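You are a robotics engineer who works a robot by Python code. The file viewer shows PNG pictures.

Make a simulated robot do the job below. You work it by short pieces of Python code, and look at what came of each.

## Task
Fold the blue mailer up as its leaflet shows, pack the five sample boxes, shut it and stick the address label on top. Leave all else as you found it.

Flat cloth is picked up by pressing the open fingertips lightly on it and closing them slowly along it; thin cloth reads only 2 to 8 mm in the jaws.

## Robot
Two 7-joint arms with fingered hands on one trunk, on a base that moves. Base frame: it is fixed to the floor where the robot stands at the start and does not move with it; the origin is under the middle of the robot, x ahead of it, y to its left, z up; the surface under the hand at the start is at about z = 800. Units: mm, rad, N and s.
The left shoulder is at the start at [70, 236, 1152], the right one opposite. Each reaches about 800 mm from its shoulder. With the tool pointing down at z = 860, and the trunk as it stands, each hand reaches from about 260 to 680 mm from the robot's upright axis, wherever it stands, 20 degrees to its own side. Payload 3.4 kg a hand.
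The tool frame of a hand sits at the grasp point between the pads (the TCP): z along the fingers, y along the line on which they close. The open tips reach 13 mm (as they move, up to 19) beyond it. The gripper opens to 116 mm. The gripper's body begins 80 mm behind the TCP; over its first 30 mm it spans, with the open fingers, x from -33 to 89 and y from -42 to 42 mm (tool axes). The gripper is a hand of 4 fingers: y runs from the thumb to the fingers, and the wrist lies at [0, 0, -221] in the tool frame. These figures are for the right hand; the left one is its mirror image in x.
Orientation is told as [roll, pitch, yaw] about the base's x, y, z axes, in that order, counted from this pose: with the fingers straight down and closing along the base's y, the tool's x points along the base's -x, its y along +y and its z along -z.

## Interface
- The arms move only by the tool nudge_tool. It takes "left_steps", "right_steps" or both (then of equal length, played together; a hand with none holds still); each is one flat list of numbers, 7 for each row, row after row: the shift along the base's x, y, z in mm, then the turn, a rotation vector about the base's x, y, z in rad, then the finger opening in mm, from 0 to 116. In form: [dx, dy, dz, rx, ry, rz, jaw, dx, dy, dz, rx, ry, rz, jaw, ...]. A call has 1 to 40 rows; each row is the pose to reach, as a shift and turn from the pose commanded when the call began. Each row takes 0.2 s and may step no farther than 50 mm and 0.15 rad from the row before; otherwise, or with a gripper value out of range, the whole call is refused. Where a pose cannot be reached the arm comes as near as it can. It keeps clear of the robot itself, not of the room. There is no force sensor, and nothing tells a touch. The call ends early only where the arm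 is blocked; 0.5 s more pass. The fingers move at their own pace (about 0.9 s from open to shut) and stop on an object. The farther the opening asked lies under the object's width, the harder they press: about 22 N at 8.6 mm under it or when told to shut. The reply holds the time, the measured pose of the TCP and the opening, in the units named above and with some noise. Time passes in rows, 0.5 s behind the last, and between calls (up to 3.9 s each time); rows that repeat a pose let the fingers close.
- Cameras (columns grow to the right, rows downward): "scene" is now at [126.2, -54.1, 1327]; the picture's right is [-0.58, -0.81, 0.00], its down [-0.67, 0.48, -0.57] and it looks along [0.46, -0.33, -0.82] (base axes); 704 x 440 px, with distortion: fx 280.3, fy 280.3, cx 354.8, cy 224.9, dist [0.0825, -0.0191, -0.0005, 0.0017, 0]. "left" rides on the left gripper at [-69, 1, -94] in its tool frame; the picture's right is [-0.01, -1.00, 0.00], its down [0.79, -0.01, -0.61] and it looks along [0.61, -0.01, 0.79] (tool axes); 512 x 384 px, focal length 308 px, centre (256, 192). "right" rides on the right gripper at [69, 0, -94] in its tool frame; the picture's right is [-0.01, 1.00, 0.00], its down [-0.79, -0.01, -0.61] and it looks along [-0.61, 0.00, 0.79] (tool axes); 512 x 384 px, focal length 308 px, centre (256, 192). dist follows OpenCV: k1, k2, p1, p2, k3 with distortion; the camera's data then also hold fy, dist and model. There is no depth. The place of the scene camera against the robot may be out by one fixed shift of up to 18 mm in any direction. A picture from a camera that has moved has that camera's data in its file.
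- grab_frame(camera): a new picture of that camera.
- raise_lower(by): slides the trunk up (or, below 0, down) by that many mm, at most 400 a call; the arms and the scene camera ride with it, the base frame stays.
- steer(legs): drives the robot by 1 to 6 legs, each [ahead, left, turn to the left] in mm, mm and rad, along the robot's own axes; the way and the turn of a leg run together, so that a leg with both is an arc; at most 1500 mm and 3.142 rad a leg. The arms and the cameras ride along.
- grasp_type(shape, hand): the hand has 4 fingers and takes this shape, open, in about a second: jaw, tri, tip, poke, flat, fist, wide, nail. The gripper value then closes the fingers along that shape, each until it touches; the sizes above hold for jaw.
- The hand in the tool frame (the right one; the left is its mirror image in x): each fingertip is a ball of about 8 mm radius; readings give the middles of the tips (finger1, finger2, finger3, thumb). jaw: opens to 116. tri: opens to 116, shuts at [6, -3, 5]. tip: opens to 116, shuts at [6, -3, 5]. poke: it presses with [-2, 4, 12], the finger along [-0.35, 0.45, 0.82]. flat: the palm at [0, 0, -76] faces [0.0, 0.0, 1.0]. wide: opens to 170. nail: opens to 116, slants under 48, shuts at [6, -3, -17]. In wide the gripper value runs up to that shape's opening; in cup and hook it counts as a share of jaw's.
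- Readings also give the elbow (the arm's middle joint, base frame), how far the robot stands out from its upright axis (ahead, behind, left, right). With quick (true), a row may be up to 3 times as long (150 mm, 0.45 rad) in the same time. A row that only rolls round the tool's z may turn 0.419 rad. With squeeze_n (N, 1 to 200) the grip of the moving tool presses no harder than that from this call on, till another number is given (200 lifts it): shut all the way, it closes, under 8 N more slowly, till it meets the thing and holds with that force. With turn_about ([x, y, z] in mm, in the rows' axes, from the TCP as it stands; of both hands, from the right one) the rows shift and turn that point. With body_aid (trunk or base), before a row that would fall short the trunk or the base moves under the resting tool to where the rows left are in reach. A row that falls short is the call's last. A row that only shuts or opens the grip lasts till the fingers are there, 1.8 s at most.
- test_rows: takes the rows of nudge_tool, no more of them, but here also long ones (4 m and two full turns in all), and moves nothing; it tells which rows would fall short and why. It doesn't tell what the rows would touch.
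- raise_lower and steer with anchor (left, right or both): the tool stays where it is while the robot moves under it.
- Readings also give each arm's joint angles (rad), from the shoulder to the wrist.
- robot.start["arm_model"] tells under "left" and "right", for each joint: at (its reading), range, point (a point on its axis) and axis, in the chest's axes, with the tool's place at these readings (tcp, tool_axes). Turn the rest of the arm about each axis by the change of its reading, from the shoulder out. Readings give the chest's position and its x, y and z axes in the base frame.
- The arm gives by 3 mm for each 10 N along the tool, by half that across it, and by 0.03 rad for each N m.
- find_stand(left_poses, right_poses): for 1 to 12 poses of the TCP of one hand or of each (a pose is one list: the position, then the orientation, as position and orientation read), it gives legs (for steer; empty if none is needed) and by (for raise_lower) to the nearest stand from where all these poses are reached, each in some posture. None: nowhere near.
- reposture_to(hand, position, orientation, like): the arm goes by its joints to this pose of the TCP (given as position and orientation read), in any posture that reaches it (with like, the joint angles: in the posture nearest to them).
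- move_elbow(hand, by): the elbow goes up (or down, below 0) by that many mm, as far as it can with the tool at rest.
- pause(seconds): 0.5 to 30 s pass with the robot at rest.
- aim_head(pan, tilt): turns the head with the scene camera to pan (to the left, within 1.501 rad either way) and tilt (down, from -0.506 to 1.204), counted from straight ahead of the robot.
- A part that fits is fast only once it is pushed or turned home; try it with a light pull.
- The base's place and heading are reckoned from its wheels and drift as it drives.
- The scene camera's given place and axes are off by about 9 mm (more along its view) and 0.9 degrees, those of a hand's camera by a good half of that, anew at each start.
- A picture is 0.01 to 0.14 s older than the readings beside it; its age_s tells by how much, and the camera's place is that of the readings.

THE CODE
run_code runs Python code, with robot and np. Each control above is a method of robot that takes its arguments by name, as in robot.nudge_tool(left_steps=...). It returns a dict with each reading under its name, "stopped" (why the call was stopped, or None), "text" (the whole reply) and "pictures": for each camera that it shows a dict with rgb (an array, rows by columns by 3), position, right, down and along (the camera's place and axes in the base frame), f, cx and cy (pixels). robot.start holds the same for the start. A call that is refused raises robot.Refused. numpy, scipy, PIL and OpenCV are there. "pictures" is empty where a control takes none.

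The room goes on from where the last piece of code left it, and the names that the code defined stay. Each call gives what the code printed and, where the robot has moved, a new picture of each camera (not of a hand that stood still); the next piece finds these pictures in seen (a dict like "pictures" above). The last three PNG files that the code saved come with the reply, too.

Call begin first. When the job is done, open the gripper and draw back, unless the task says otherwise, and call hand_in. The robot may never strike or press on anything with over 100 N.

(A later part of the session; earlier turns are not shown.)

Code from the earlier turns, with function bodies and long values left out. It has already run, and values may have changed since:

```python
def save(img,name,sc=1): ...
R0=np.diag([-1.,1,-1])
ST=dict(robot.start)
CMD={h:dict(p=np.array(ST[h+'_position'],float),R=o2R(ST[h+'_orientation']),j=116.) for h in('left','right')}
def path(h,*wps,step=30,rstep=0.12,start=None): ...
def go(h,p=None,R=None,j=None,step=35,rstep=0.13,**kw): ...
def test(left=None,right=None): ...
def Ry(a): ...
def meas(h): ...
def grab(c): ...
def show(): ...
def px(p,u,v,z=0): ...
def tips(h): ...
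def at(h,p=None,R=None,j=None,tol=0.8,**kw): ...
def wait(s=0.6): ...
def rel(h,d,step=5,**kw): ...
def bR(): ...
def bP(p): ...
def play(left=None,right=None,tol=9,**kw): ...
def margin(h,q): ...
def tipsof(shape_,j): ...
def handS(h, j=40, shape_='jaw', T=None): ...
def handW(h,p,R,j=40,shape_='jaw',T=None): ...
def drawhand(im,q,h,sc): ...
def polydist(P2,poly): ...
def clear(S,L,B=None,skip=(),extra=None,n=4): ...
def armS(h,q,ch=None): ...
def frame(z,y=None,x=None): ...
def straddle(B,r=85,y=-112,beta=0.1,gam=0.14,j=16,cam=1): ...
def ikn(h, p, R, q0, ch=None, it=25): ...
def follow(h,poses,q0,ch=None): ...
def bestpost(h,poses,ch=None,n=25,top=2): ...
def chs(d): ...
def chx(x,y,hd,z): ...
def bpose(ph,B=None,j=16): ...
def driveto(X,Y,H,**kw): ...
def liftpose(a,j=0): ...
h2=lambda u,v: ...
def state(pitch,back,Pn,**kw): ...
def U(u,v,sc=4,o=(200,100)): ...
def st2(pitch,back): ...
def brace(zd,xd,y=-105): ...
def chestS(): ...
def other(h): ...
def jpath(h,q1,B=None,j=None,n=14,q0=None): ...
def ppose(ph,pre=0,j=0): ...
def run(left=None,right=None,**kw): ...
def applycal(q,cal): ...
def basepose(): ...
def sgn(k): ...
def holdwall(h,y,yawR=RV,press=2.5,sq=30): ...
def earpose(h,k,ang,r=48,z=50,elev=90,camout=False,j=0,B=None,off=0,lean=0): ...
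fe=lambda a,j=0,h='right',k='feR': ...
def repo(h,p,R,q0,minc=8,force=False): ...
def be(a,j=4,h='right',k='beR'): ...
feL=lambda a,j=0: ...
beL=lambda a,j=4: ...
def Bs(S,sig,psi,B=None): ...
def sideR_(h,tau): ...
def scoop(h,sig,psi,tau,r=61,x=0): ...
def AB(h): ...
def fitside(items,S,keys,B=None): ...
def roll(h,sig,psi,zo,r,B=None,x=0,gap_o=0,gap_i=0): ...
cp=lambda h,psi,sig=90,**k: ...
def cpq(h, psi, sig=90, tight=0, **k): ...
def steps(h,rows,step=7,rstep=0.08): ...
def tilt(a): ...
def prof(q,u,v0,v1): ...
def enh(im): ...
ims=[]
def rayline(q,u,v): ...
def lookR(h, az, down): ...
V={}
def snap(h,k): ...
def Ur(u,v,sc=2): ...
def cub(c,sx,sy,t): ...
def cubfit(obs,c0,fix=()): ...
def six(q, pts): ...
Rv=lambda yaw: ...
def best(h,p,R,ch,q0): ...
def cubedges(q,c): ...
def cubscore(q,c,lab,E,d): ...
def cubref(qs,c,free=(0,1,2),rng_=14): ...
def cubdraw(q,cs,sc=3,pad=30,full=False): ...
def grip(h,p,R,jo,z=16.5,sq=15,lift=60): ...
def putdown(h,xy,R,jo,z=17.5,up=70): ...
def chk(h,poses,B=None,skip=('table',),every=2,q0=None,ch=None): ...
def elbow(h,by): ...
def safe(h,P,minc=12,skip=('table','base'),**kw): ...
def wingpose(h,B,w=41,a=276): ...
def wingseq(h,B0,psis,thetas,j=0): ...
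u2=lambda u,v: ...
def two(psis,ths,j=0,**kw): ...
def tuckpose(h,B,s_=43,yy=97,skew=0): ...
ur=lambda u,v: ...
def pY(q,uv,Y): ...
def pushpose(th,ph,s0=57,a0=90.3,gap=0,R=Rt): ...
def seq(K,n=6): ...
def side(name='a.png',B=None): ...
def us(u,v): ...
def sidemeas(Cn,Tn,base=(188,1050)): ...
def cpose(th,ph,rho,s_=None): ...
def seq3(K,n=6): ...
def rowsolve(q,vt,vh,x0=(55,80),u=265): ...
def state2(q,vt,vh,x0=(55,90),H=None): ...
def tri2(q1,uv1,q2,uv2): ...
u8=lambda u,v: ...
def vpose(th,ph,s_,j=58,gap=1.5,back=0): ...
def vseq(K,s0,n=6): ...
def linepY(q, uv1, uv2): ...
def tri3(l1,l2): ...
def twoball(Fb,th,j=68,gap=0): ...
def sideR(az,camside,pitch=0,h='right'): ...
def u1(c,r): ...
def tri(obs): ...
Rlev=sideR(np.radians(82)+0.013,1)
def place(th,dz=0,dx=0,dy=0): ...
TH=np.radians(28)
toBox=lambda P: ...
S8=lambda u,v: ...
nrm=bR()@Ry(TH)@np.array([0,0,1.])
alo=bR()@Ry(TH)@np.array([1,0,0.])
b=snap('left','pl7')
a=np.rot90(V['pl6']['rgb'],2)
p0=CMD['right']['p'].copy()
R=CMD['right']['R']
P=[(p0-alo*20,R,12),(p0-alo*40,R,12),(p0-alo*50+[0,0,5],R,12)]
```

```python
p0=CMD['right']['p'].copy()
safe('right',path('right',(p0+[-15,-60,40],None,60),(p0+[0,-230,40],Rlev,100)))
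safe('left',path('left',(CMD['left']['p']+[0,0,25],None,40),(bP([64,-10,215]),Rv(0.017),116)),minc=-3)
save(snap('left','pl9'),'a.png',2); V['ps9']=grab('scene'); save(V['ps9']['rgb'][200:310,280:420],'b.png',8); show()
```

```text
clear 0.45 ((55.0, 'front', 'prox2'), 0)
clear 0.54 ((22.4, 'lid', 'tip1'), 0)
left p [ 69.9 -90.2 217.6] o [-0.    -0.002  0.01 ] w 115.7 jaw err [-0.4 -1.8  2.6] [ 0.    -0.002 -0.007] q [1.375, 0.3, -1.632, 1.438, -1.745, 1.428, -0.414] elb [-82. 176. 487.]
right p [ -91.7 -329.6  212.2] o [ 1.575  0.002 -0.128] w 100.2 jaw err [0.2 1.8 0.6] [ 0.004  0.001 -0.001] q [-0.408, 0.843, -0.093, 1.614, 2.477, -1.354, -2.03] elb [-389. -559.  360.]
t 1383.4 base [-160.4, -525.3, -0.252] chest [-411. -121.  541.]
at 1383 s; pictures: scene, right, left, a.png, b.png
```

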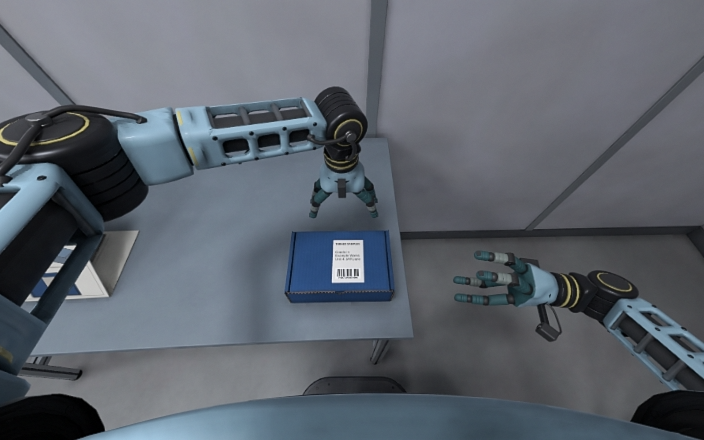

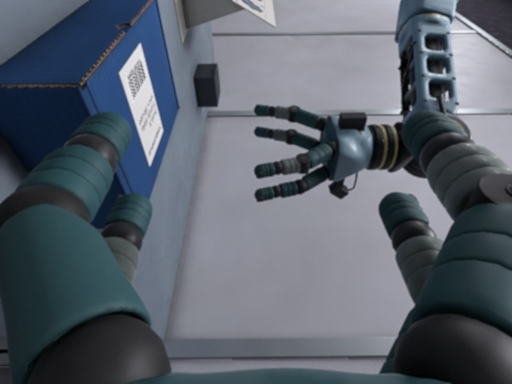

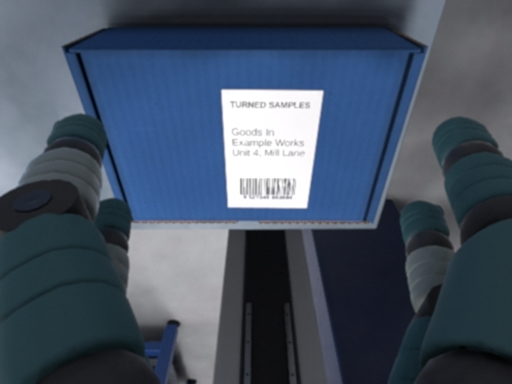

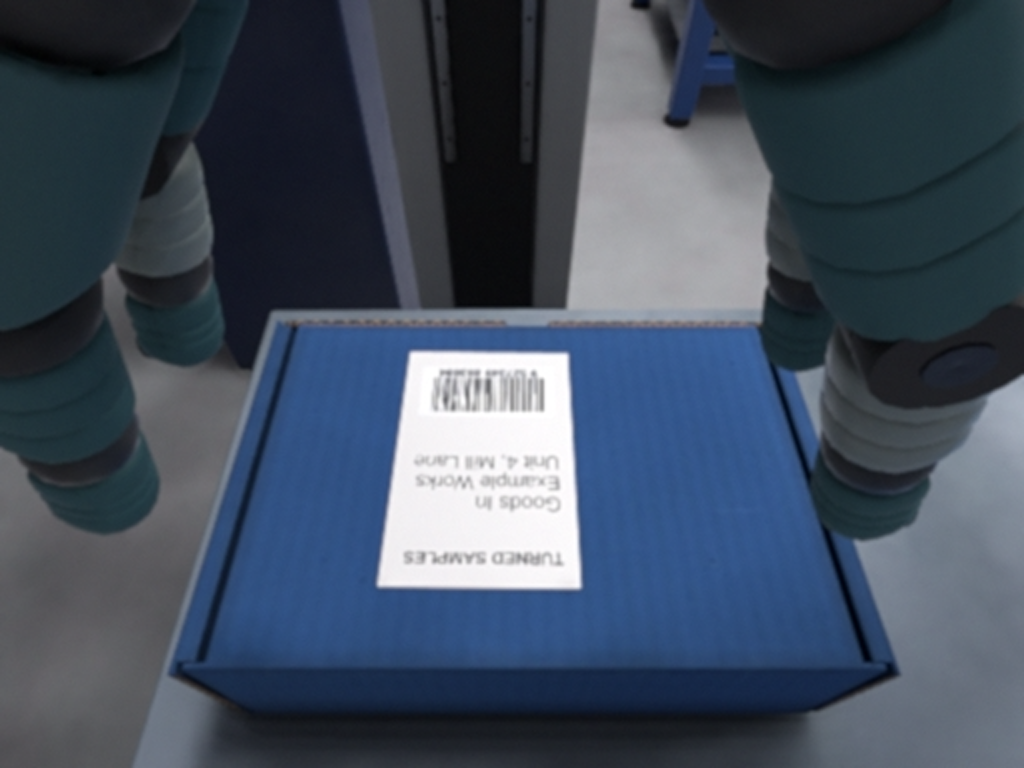

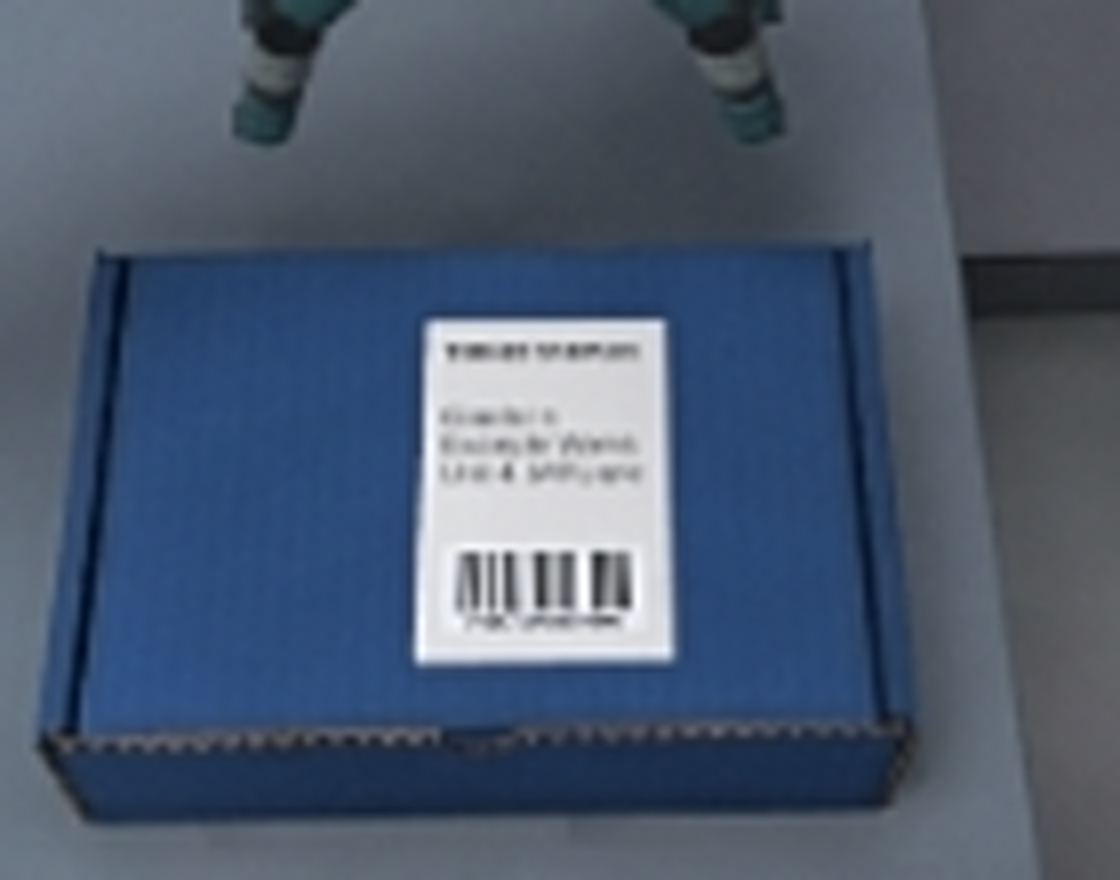

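```python
ql,q_=V['pl9'],V['ps9']
A=toBox([px(ql,*Ur(*uv),81.5) for uv in [(582,589),(376,587),(410,351),(568,353)]]); print(A,A.mean(0))
C=toBox([px(ql,*Ur(*uv),81) for uv in [(899,675),(169,675),(274,322)]]); print(C)
A=toBox([px(q_,*S8(*uv),81.5) for uv in [(426,321),(666,319),(675,660),(414,663)]]); print(A,A.mean(0))
C=toBox([px(q_,*S8(*uv),81) for uv in [(99,250),(873,241),(918,725),(40,740)]]); print(C,C.mean(0))
```

```text
[[ 54.161  19.454  81.5  ]
 [ 53.429 -57.946  81.5  ]
 [-62.158 -56.503  81.5  ]
 [-60.939  20.664  81.5  ]] [ -3.877 -18.583  81.5  ]
[[  83.82   127.477   81.   ]
 [  83.857 -125.818   81.   ]
 [ -81.74  -127.634   81.   ]]
[[ 54.     17.999  81.5  ]
 [ 53.545 -59.396  81.5  ]
 [-60.981 -58.176  81.5  ]
 [-60.643  18.733  81.5  ]] [ -3.52 -20.21  81.5 ]
[[  82.545  125.621   81.   ]
 [  82.116 -128.575   81.   ]
 [ -81.243 -127.893   81.   ]
 [ -81.217  125.588   81.   ]] [ 0.55  -1.315 81.   ]
at 1383 s; pictures: none, as the robot has not moved
```

```python
safe('right',path('right',((-70,-300,125),Rlev,116)))
go('left',bP([22,-19,125]),Rv(0.017),30,step=25)
at('left',bP([22,-19,104]),Rv(0.017),step=7); print(toBox(tips('left')).round(1))
def side(k): 
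    wait(0.3); V[k]=grab('right'); return np.rot90(V[k]['rgb'],-1).copy()
ims=[side('s0')]
for d in (-7,-3,-3):
    rel('left',[0,0,d],step=2); ims.append(side('s')); print(CMD['left']['p'][2].round(1),meas('left')[0].round(1),toBox(tips('left'))[:,2].round(1),ST['left_width'])
save(np.vstack([np.hstack(ims[:2]),np.hstack(ims[2:])]),'a.png',1.5)
```

```text
clear 0.45 ((78.1, 'sideR', 'tip3'), 3)
[[ 41.8   3.6  97.7]
 [  3.4   3.2  98.6]
 [  3.2 -42.7  98.4]
 [ 42.1 -42.5  98. ]]
Traceback (most recent call last):
  File "code231", line 6, in <module>
    ims=[side('s0')]
         ~~~~^^^^^^
  File "code231", line 5, in side
    wait(0.3); V[k]=grab('right'); return np.rot90(V[k]['rgb'],-1).copy()
    ~~~~^^^^^
  File "code19", line 13, in wait
    def wait(s=0.6): upd(robot.pause(seconds=s))
                         ~~~~~~~~~~~^^^^^^^^^^^
Refused: 0.3 is not a number from 0.5 to 30
at 1388 s; pictures: scene, right, left
```

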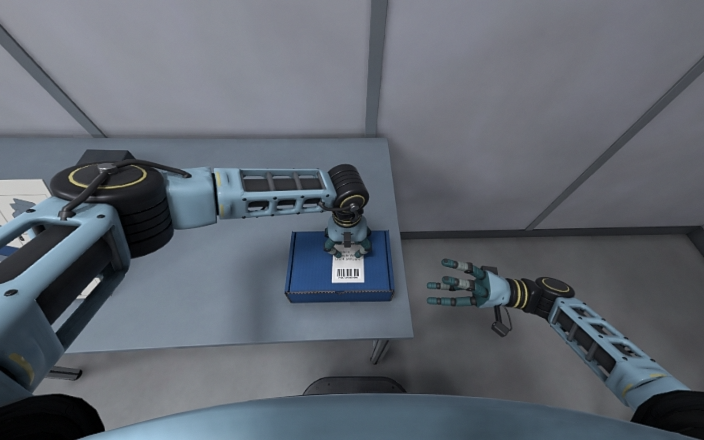

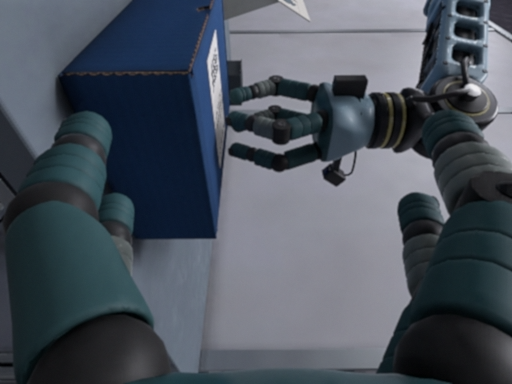

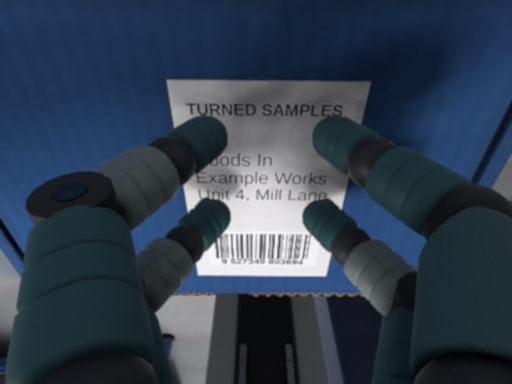

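```python
def side(k): 
    wait(0.5); V[k]=grab('right'); return enh(np.rot90(V[k]['rgb'][0:250,160:280],1).copy())
ims=[side('s0')]
for d in (-7,-3,-3):
    rel('left',[0,0,d],step=2); ims.append(side('s')); print(CMD['left']['p'][2].round(1),meas('left')[0].round(1),toBox(tips('left'))[:,2].round(1),ST['left_width'])
save(np.vstack([np.hstack(ims[:2]),np.hstack(ims[2:])]),'a.png',3)
```

```text
97.0 [ 28.3 -98.   96.7] [91.  92.1 91.9 91.3] 28.8
94.0 [ 27.1 -99.3  95.2] [89.5 90.5 90.4 89.9] 29.2
91.0 [ 27.  -98.4  94.1] [90.4 90.8 89.9 90. ] 27.7
at 1393 s; pictures: scene, left, a.png
```

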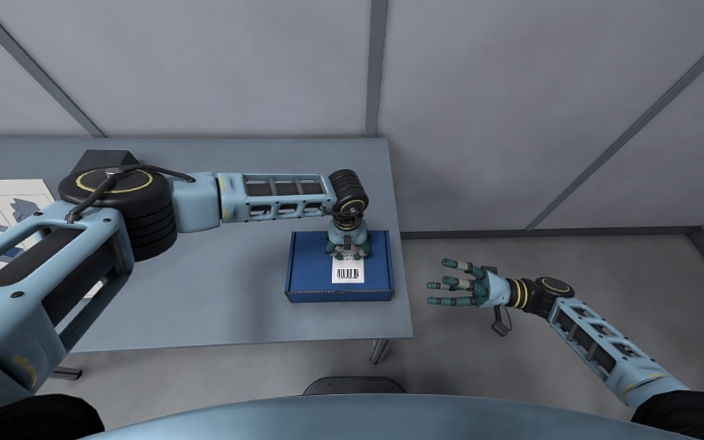

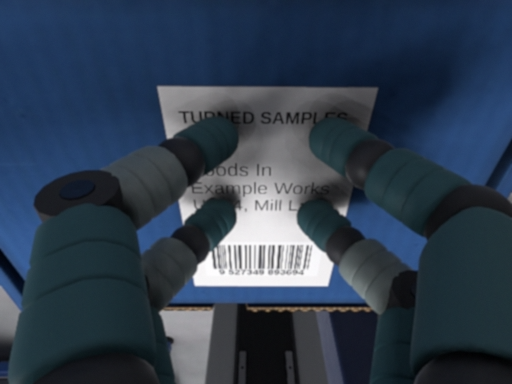

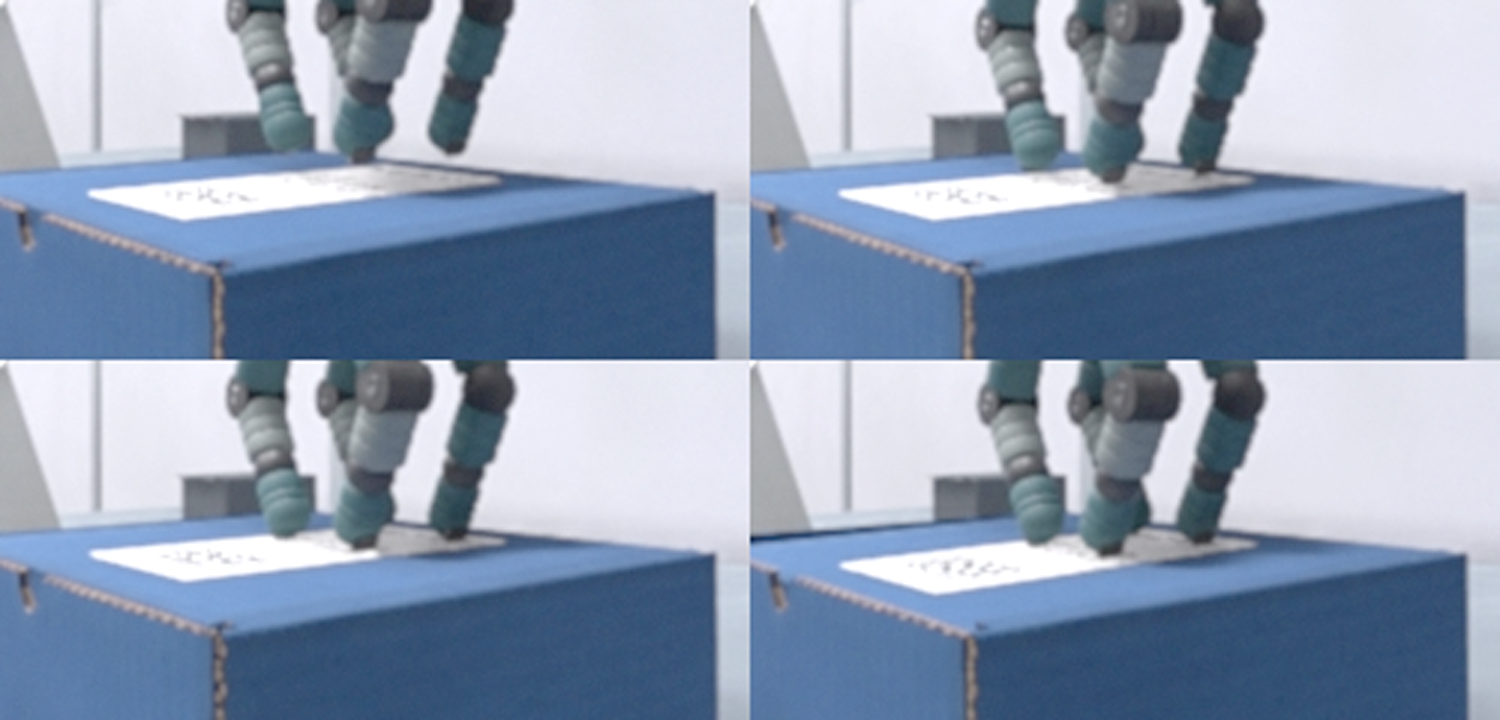

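```python
wait(1.5); a=side('s1')
rel('left',[0,0,20],step=4); b=side('s2')
save(np.vstack([np.hstack([ims[0],a]),np.hstack([b,b*0])]),'a.png',3)
V['ps10']=grab('scene'); save(V['ps10']['rgb'][200:310,280:420],'b.png',8); save(snap('left','pl10'),'c.png',2); show()
```

```text
left p [ 27.7 -98.3 111.7] o [-0.    -0.002  0.011] w 31.0 jaw err [-0.8 -0.2  0.7] [ 0.    -0.002 -0.006] q [1.201, 0.265, -1.754, 1.419, -1.902, 1.251, -0.326] elb [-96. 161. 437.]
right p [ -70.  -297.1  124.3] o [ 1.575  0.003 -0.126] w 115.5 jaw err [ 0.   2.9 -0.7] [0.005 0.002 0.001] q [-0.113, 0.625, -0.312, 1.203, 2.339, -1.436, -2.169] elb [-339. -508.  313.]
t 1397.2 base [-160.4, -525.3, -0.252] chest [-411. -121.  541.]
at 1397 s; pictures: scene, left, a.png, b.png, c.png
```

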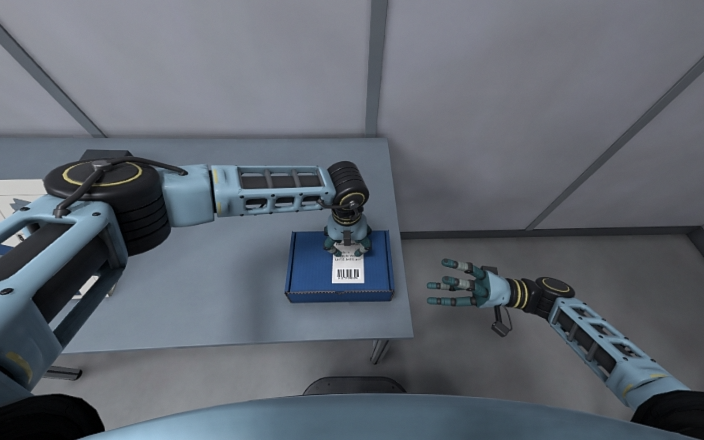

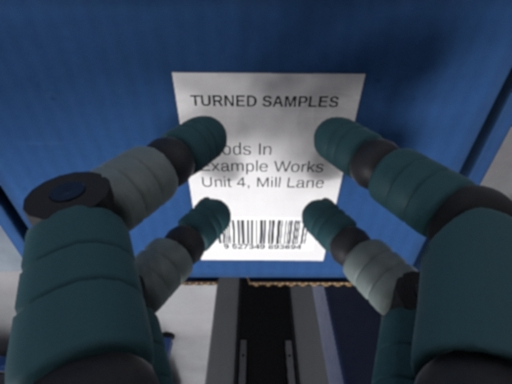

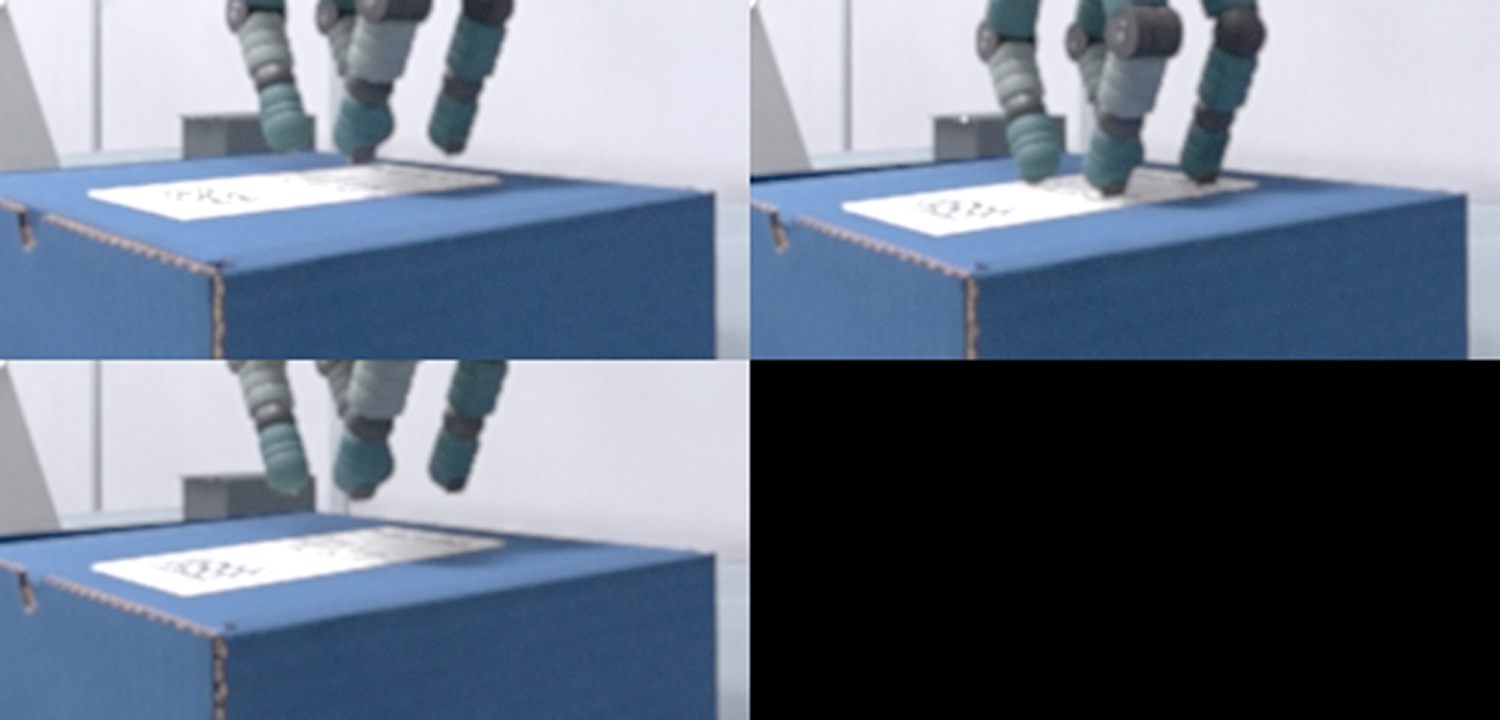

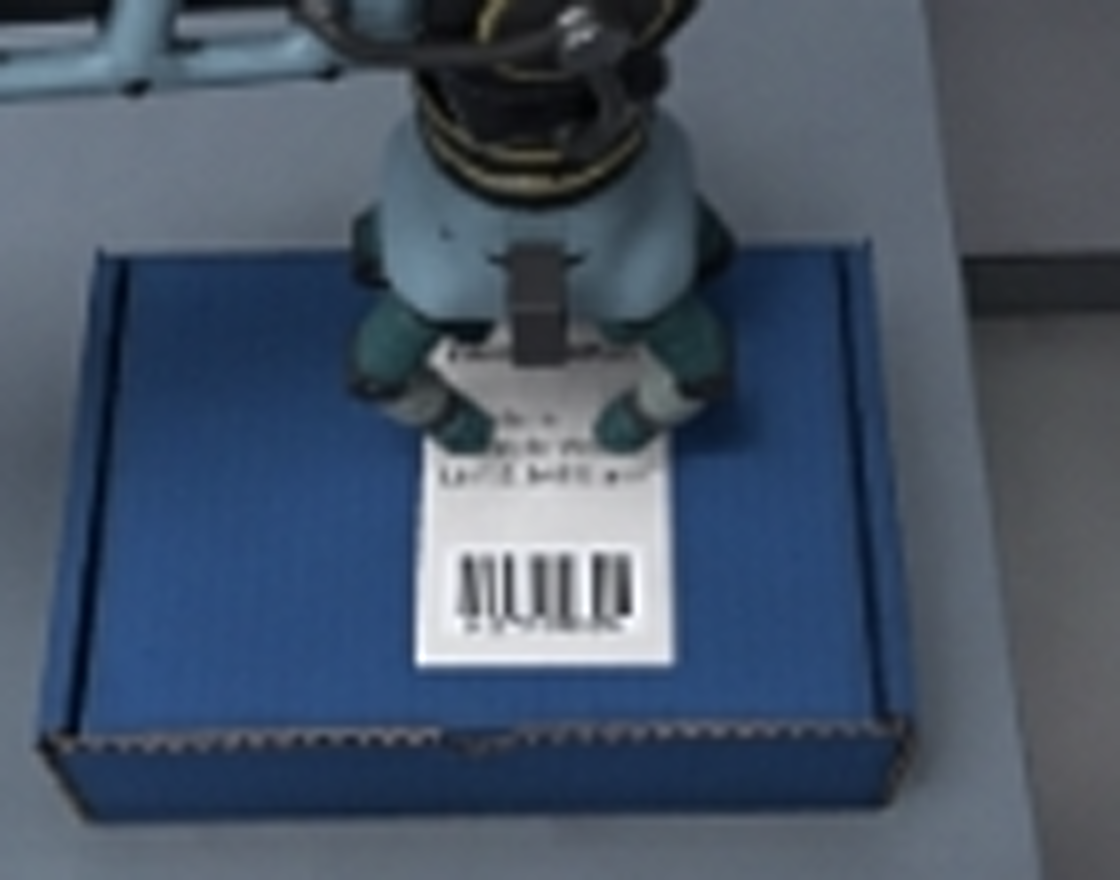

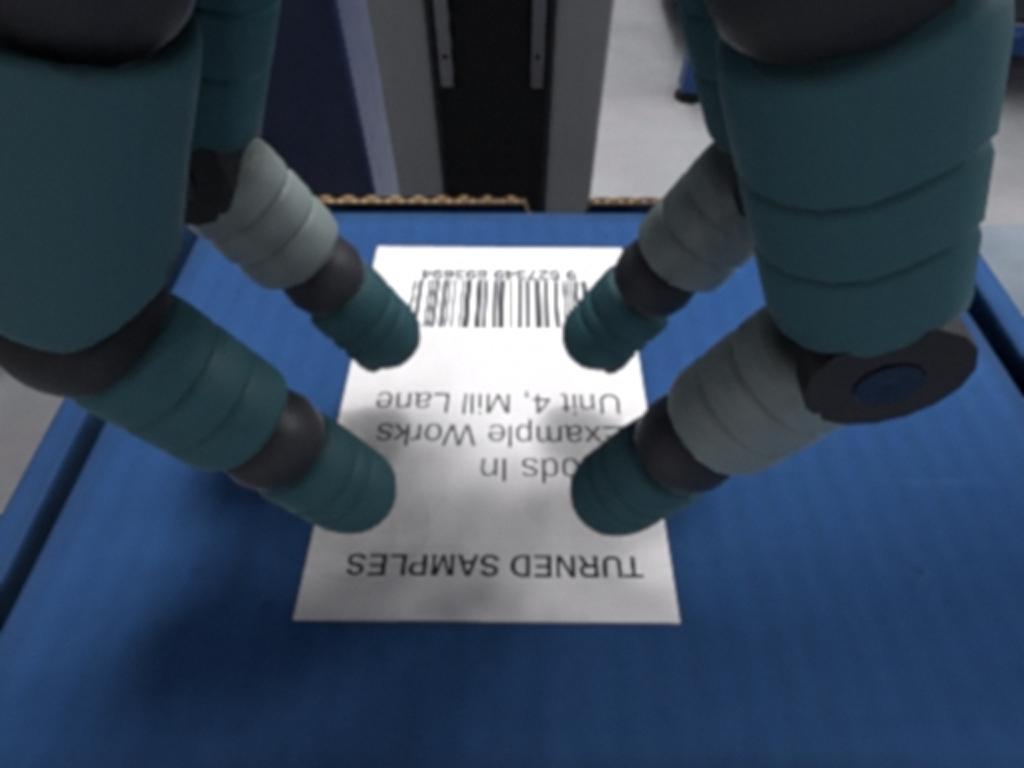

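```python
Rpr=bR()@Ry(-0.03)@R0
def press(x,y,j,depth,hold=1.5):
    zc=96.3-5.5*(82-x)/160
    go('left',bP([x,y,zc+14]),Rpr,j,step=15); at('left',bP([x,y,zc+6]),Rpr,step=5)
    rel('left',[0,0,-6-depth],step=2); wait(hold); im=side('s')
    print('cmd',CMD['left']['p'][2].round(1),'meas',meas('left')[0].round(1),toBox(tips('left')).round(1).tolist())
    rel('left',[0,0,depth+14],step=5); return im
a=press(-4,-19,30,4.5); c=side('s3')
save(np.vstack([np.hstack([b,a]),np.hstack([c,c*0])]),'a.png',3); save(snap('left','pl11'),'c.png',2)
```

```text
cmd 88.8 meas [   3.5 -100.2   92.4] [[16.0, 2.3, 88.7], [-20.9, 1.2, 87.3], [-22.1, -43.7, 87.6], [15.4, -43.4, 88.6]]
at 1406 s; pictures: scene, left, a.png, c.png
```

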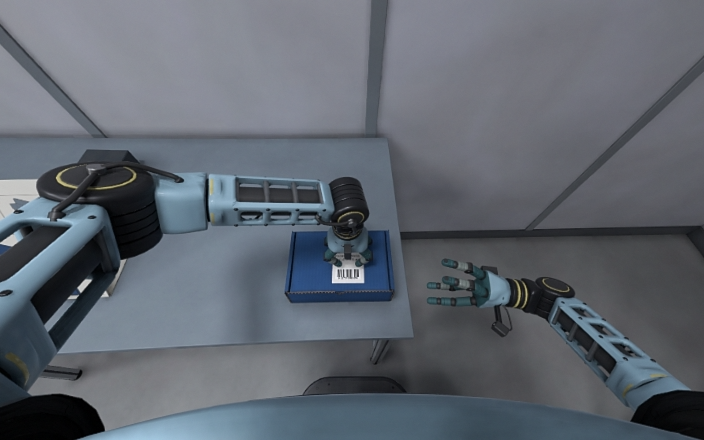

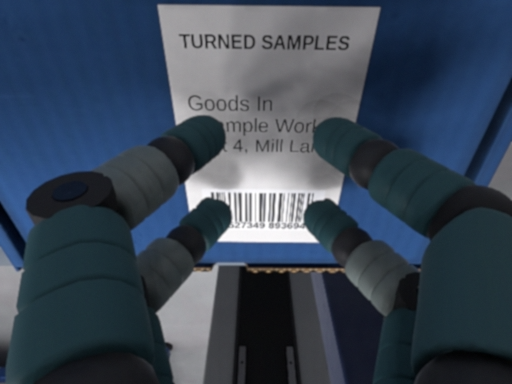

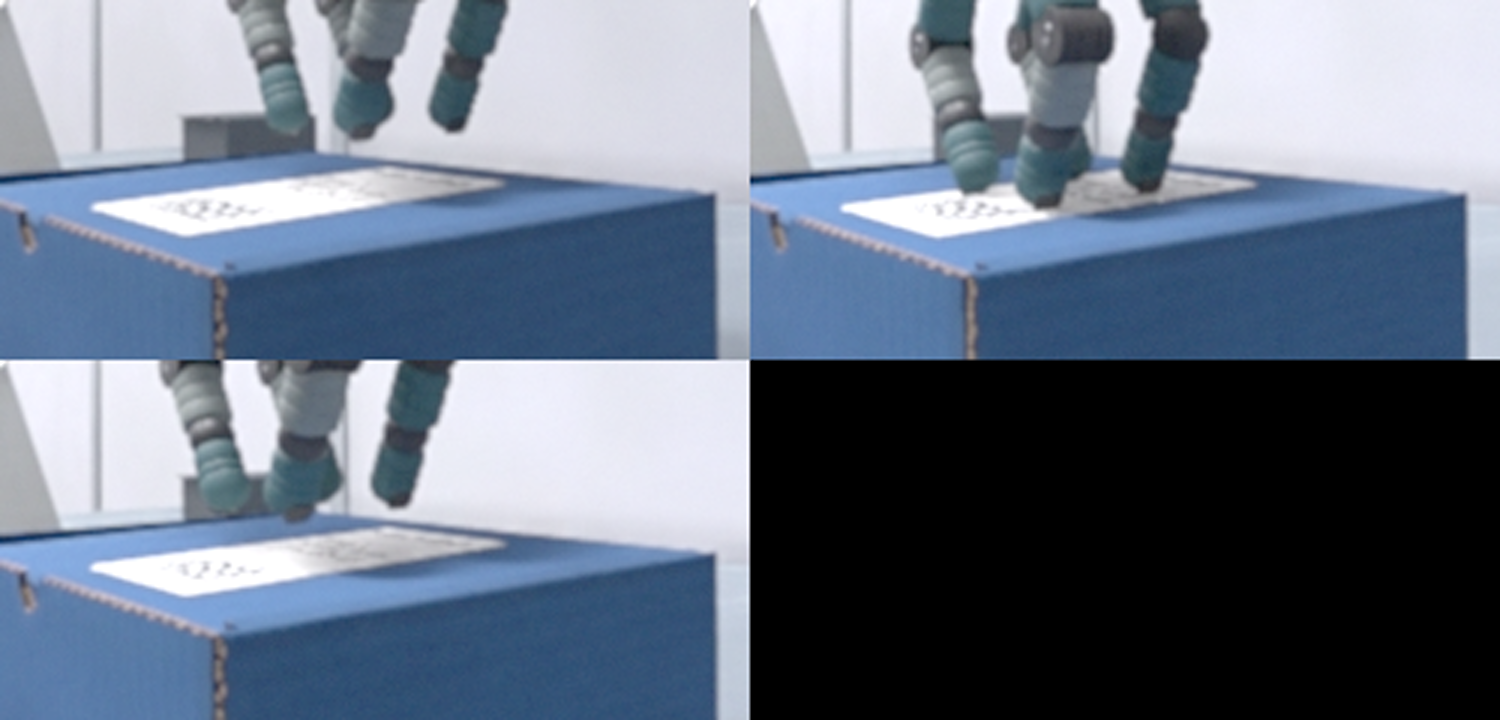

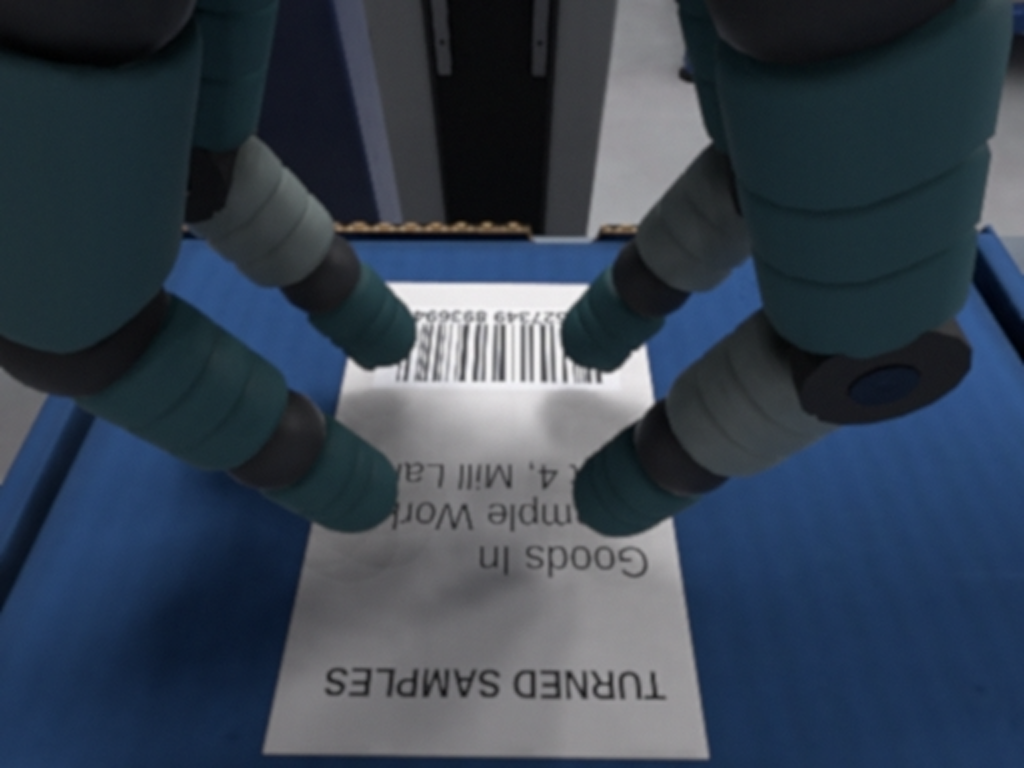

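```python
I=[press(-34,-19,44,4.5),press(-32,-19,2,4.5),press(-4,-19,2,5),press(24,-19,2,4.5),press(26,-19,44,4.5)]
c=side('s4')
save(np.vstack([np.hstack(I[:2]),np.hstack(I[2:4]),np.hstack([I[4],c])]),'a.png',2.5); save(snap('left','pl12'),'c.png',2)
```

```text
cmd 87.8 meas [-27.9 -98.5  90.9] [[-15.0, 10.9, 87.4], [-52.9, 10.7, 86.3], [-53.5, -47.6, 85.0], [-15.2, -47.9, 86.2]]
cmd 87.9 meas [ -25.7 -100.2   91. ] [[-12.4, -14.9, 86.6], [-51.0, -15.2, 85.8], [-51.1, -24.6, 86.5], [-12.4, -23.7, 87.2]]
cmd 88.3 meas [  2.6 -98.   92.7] [[15.9, -13.2, 88.2], [-22.7, -13.4, 87.5], [-22.7, -22.8, 88.2], [15.9, -22.0, 88.9]]
cmd 89.8 meas [ 28.6 -97.8  92.6] [[41.9, -13.5, 88.0], [3.3, -13.7, 87.5], [3.2, -23.1, 88.2], [41.8, -22.3, 88.7]]
cmd 89.9 meas [ 32.9 -96.1  94.1] [[45.9, 12.1, 90.8], [7.3, 12.9, 87.8], [7.2, -47.4, 88.3], [44.8, -46.9, 90.1]]
at 1444 s; pictures: scene, left, a.png, c.png
```

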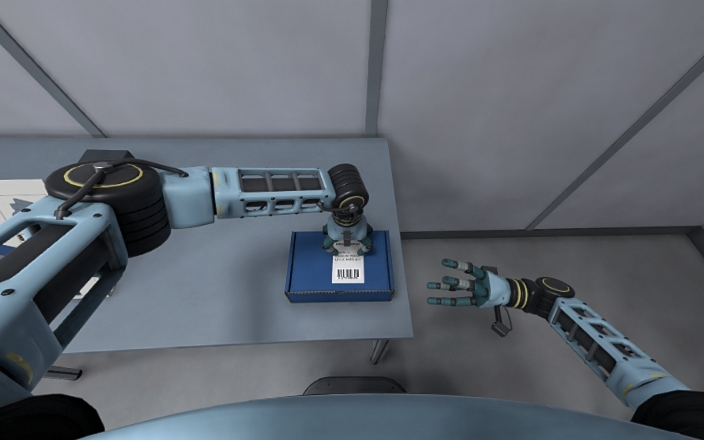

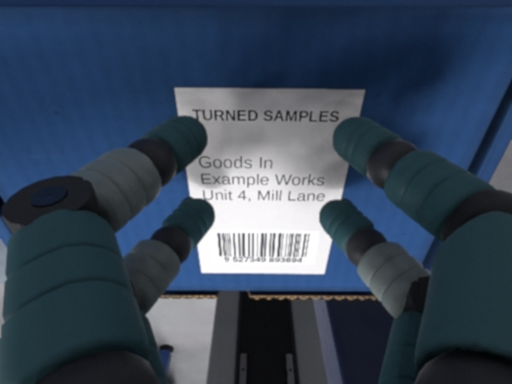

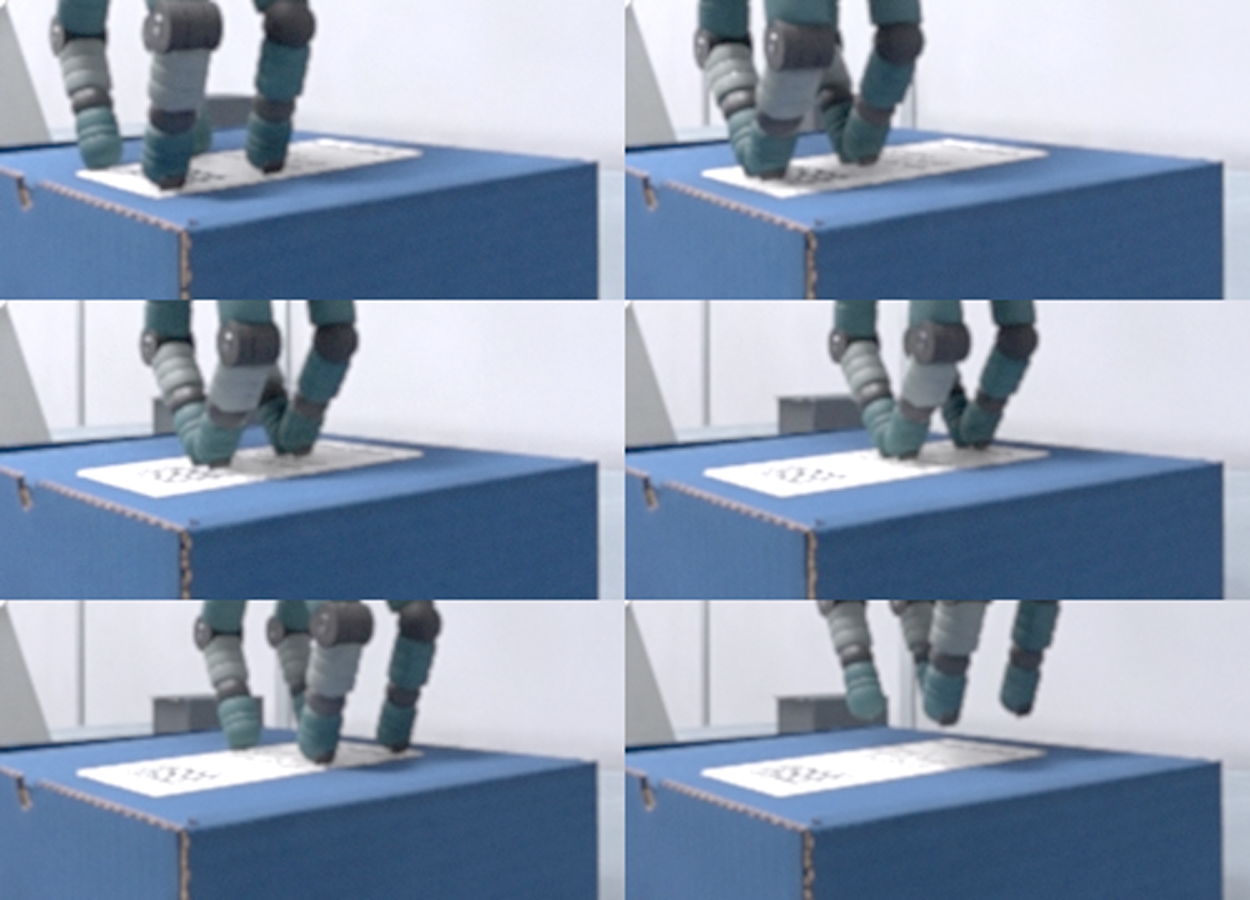

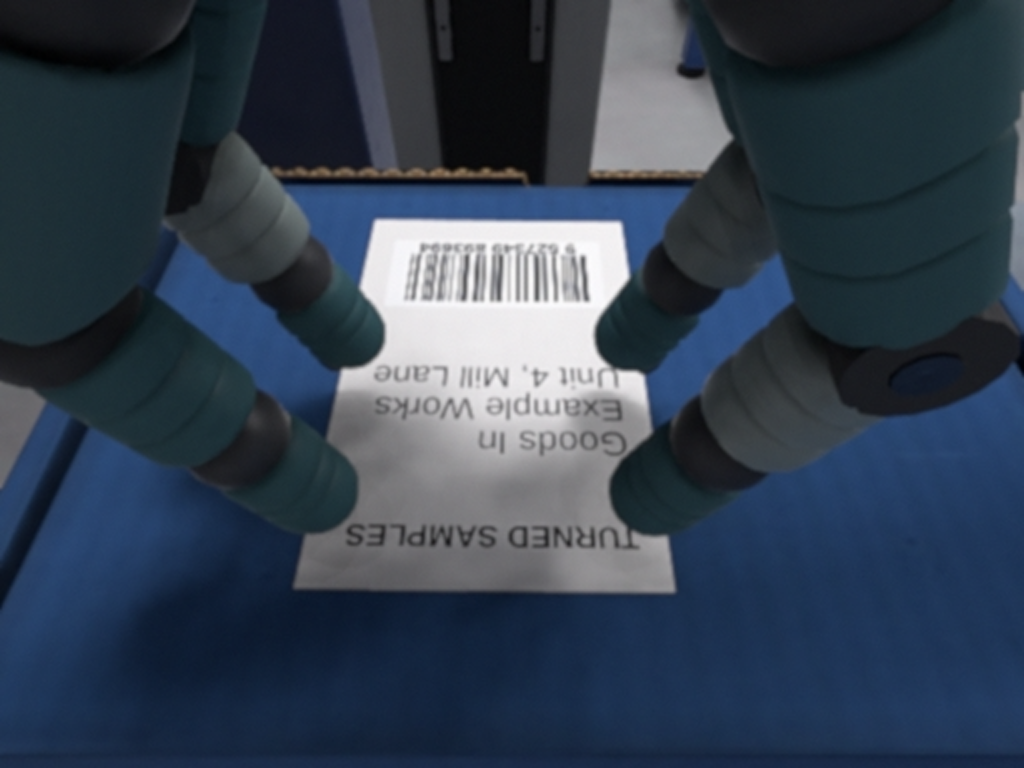

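```python
a=press(-2,-19,14,7,hold=3); c=side('s5')
save(np.hstack([a,c]),'a.png',3)
go('left',bP([10,-19,135]),Rv(0.017),14)
Rt=bR()@Ry(-np.radians(42))@R0
T=np.array(ST['left_fingertips']); low=(T@Rt.T); i=np.argsort(low[:,2])[:2]; offt=low[i].mean(0); print(low.round(1),offt)
pt=bP([0,-19,79.3+8+8])-offt
P=path('left',(pt+[0,0,25],Rt,14),(pt,Rt,14),step=12); print(chk('left',P,skip=('table','base'),every=1), test(left=P[-3:]))
```

```text
cmd 86.4 meas [  3.9 -97.5  93.3] [[16.2, -3.5, 90.5], [-21.2, -3.1, 87.4], [-21.4, -33.2, 87.1], [15.1, -33.1, 88.7]]
[[ 15.9  15.    9.8]
 [-10.8  14.6 -16.5]
 [-10.8 -16.4 -16.7]
 [ 16.9 -14.7   8. ]] [-10.805  -0.884 -16.604]
(0.12, [((5.6, 'lid', 'tip1'), 9), ((5.6, 'lid', 'tip1'), 9)]) every row is in reach
left fingertips at the last pose, as now bent (base frame): [[285.0, -608.0, 920.0], [259.0, -601.0, 894.0], [251.0, -631.0, 894.0], [278.0, -637.0, 919.0]]
at 1455 s; pictures: scene, left, a.png
```

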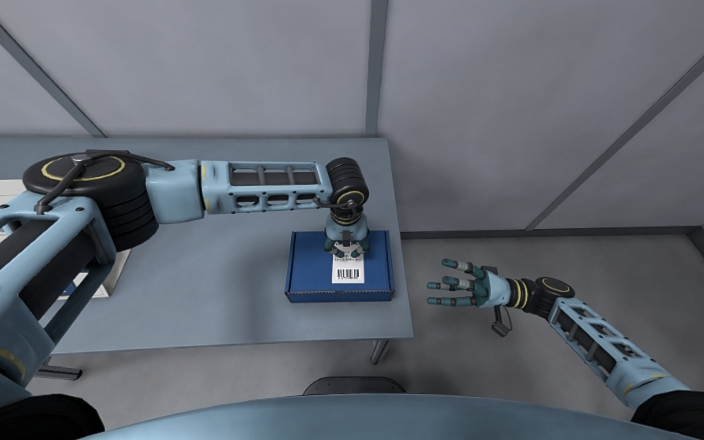

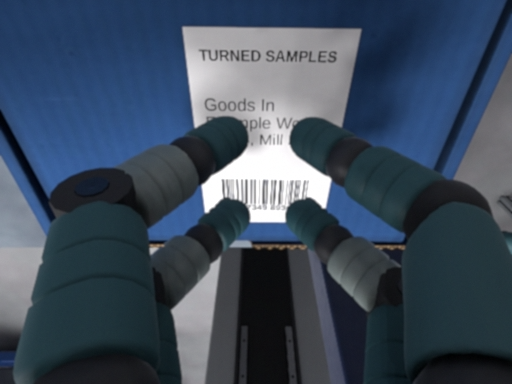

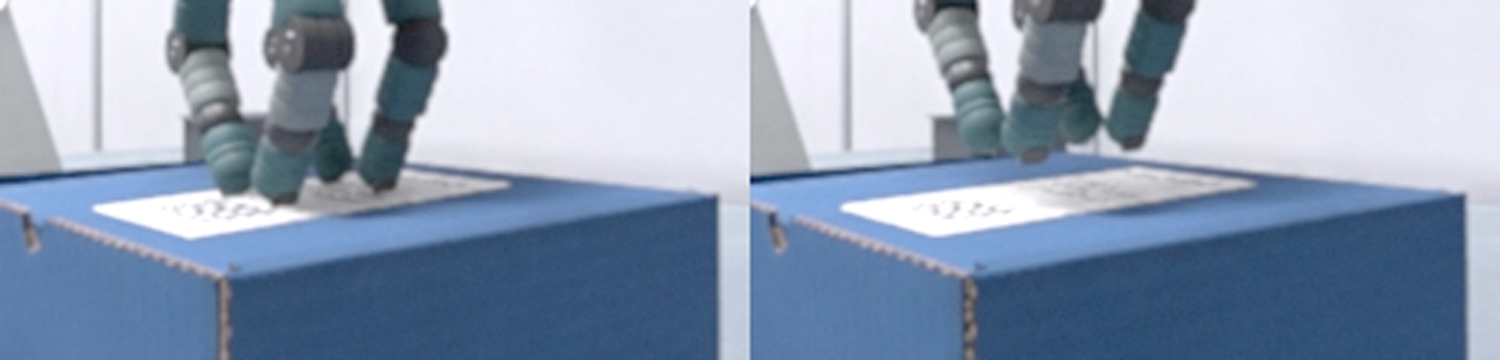

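```python
Rt=bR()@Ry(-np.radians(38))@R0
low=(T@Rt.T); i=np.argsort(low[:,2])[:2]; offt=low[i].mean(0)
pt=bP([10,-19,79.7+8+8])-offt
run(left=path('left',(pt+[0,0,25],Rt,14),(pt,Rt,14),step=12)); at('left',pt,Rt,step=4)
V['ps13']=grab('scene'); I=[side('d0')]; print(toBox(tips('left')).round(1))
for d in (-6,-3):
    rel('left',[0,0,d],step=2); I.append(side('d1')); print((meas('left')[0]-CMD['left']['p']).round(1),toBox(tips('left'))[1:3].round(1))
save(np.vstack([np.hstack(I[:2]),np.hstack([I[2],I[2]*0])]),'a.png',3); show()
```

```text
[[ 38.3  -3.9 120.2]
 [ 10.1  -3.8  95.5]
 [  9.6 -34.8  95.2]
 [ 38.7 -33.6 118.2]]
[ 0.6 -0.5  0.2] [[ 10.9  -3.9  90. ]
 [ 10.4 -34.9  89.7]]
[ 1.2 -0.4  1.9] [[ 11.5  -3.9  88.6]
 [ 10.9 -33.5  88.4]]
left p [ 29.6 -97.9 104.4] o [ 0.005 -0.67   0.016] w 13.2 jaw err [ 1.2 -0.4  1.9] [ 0.004 -0.007  0.002] q [1.164, 0.279, -2.028, 1.758, -2.805, 1.311, 0.379] elb [-102.  169.  421.]
right p [ -69.4 -299.5  123.4] o [ 1.575  0.001 -0.129] w 115.5 jaw err [ 0.6  0.5 -1.6] [ 0.004  0.    -0.002] q [-0.115, 0.627, -0.311, 1.208, 2.339, -1.435, -2.166] elb [-341. -508.  312.]
t 1461.5 base [-160.4, -525.3, -0.252] chest [-412. -121.  540.]
at 1461 s; pictures: scene, left, a.png
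```

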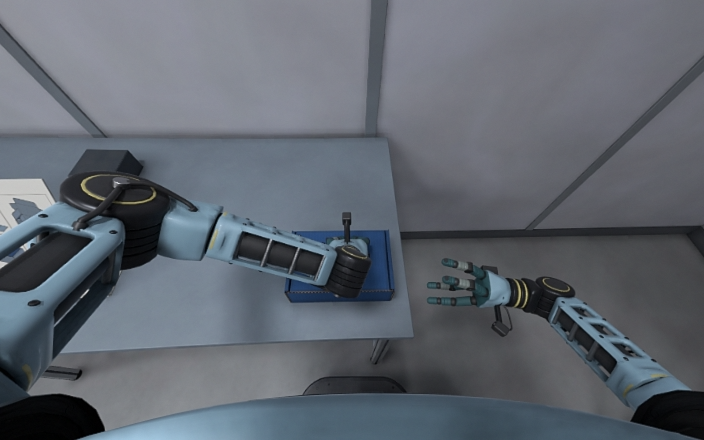

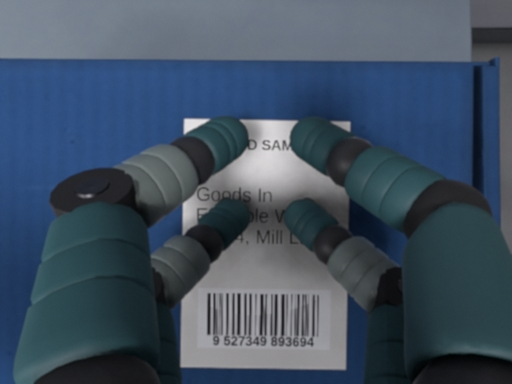

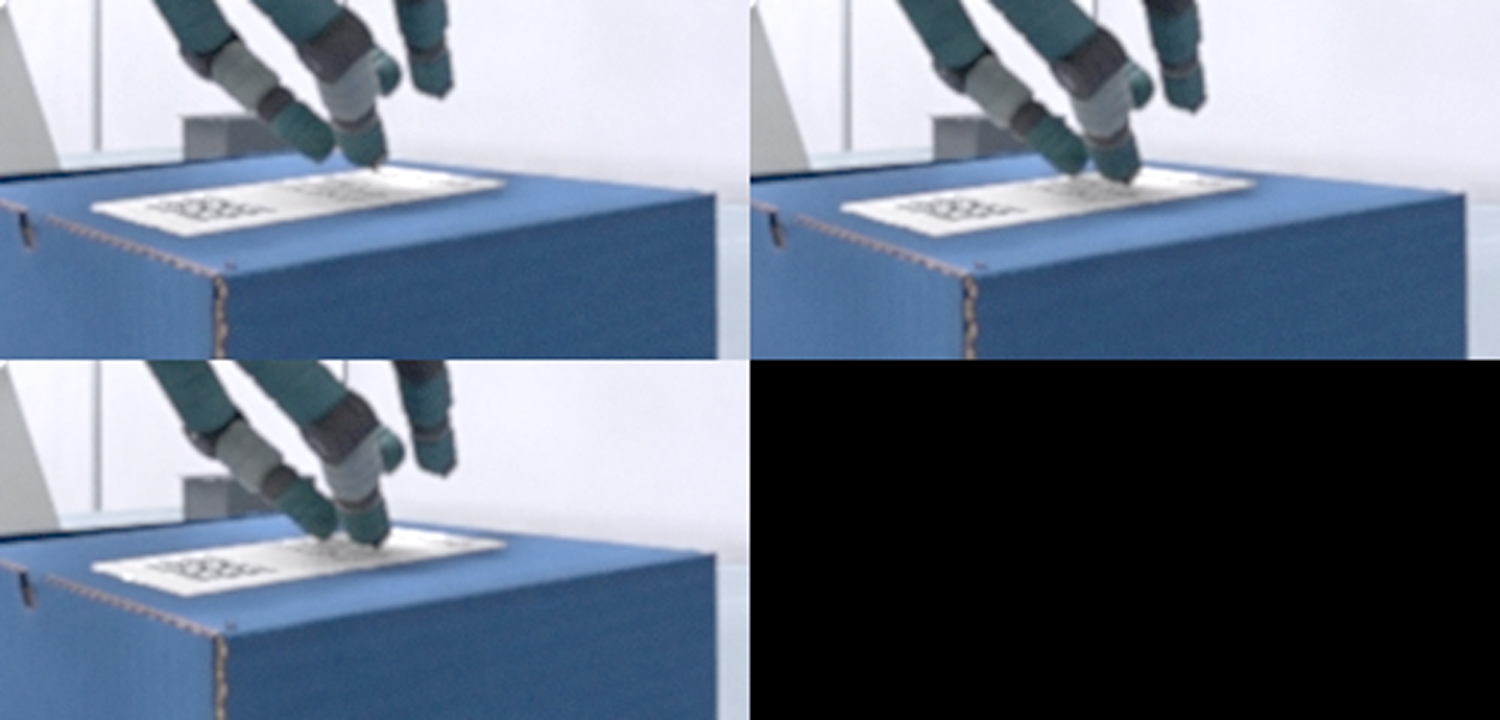

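```python
wait(0.5); qa=grab('left')
rel('left',bR()@np.array([7,0,0.2]),step=1.5); wait(0.5); qb=grab('left'); print((meas('left')[0]-CMD['left']['p']).round(1)); b=side('d2')
rel('left',[0,0,15],step=4); c=side('d3')
save(np.vstack([qa['rgb'][40:200,150:512],qb['rgb'][40:200,150:512]]),'a.png',3); save(np.vstack([np.hstack([I[2],b]),np.hstack([I[0],c])]),'b.png',3)
```

```text
[-0.8  0.4  1.5]
at 1466 s; pictures: scene, left, a.png, b.png
```

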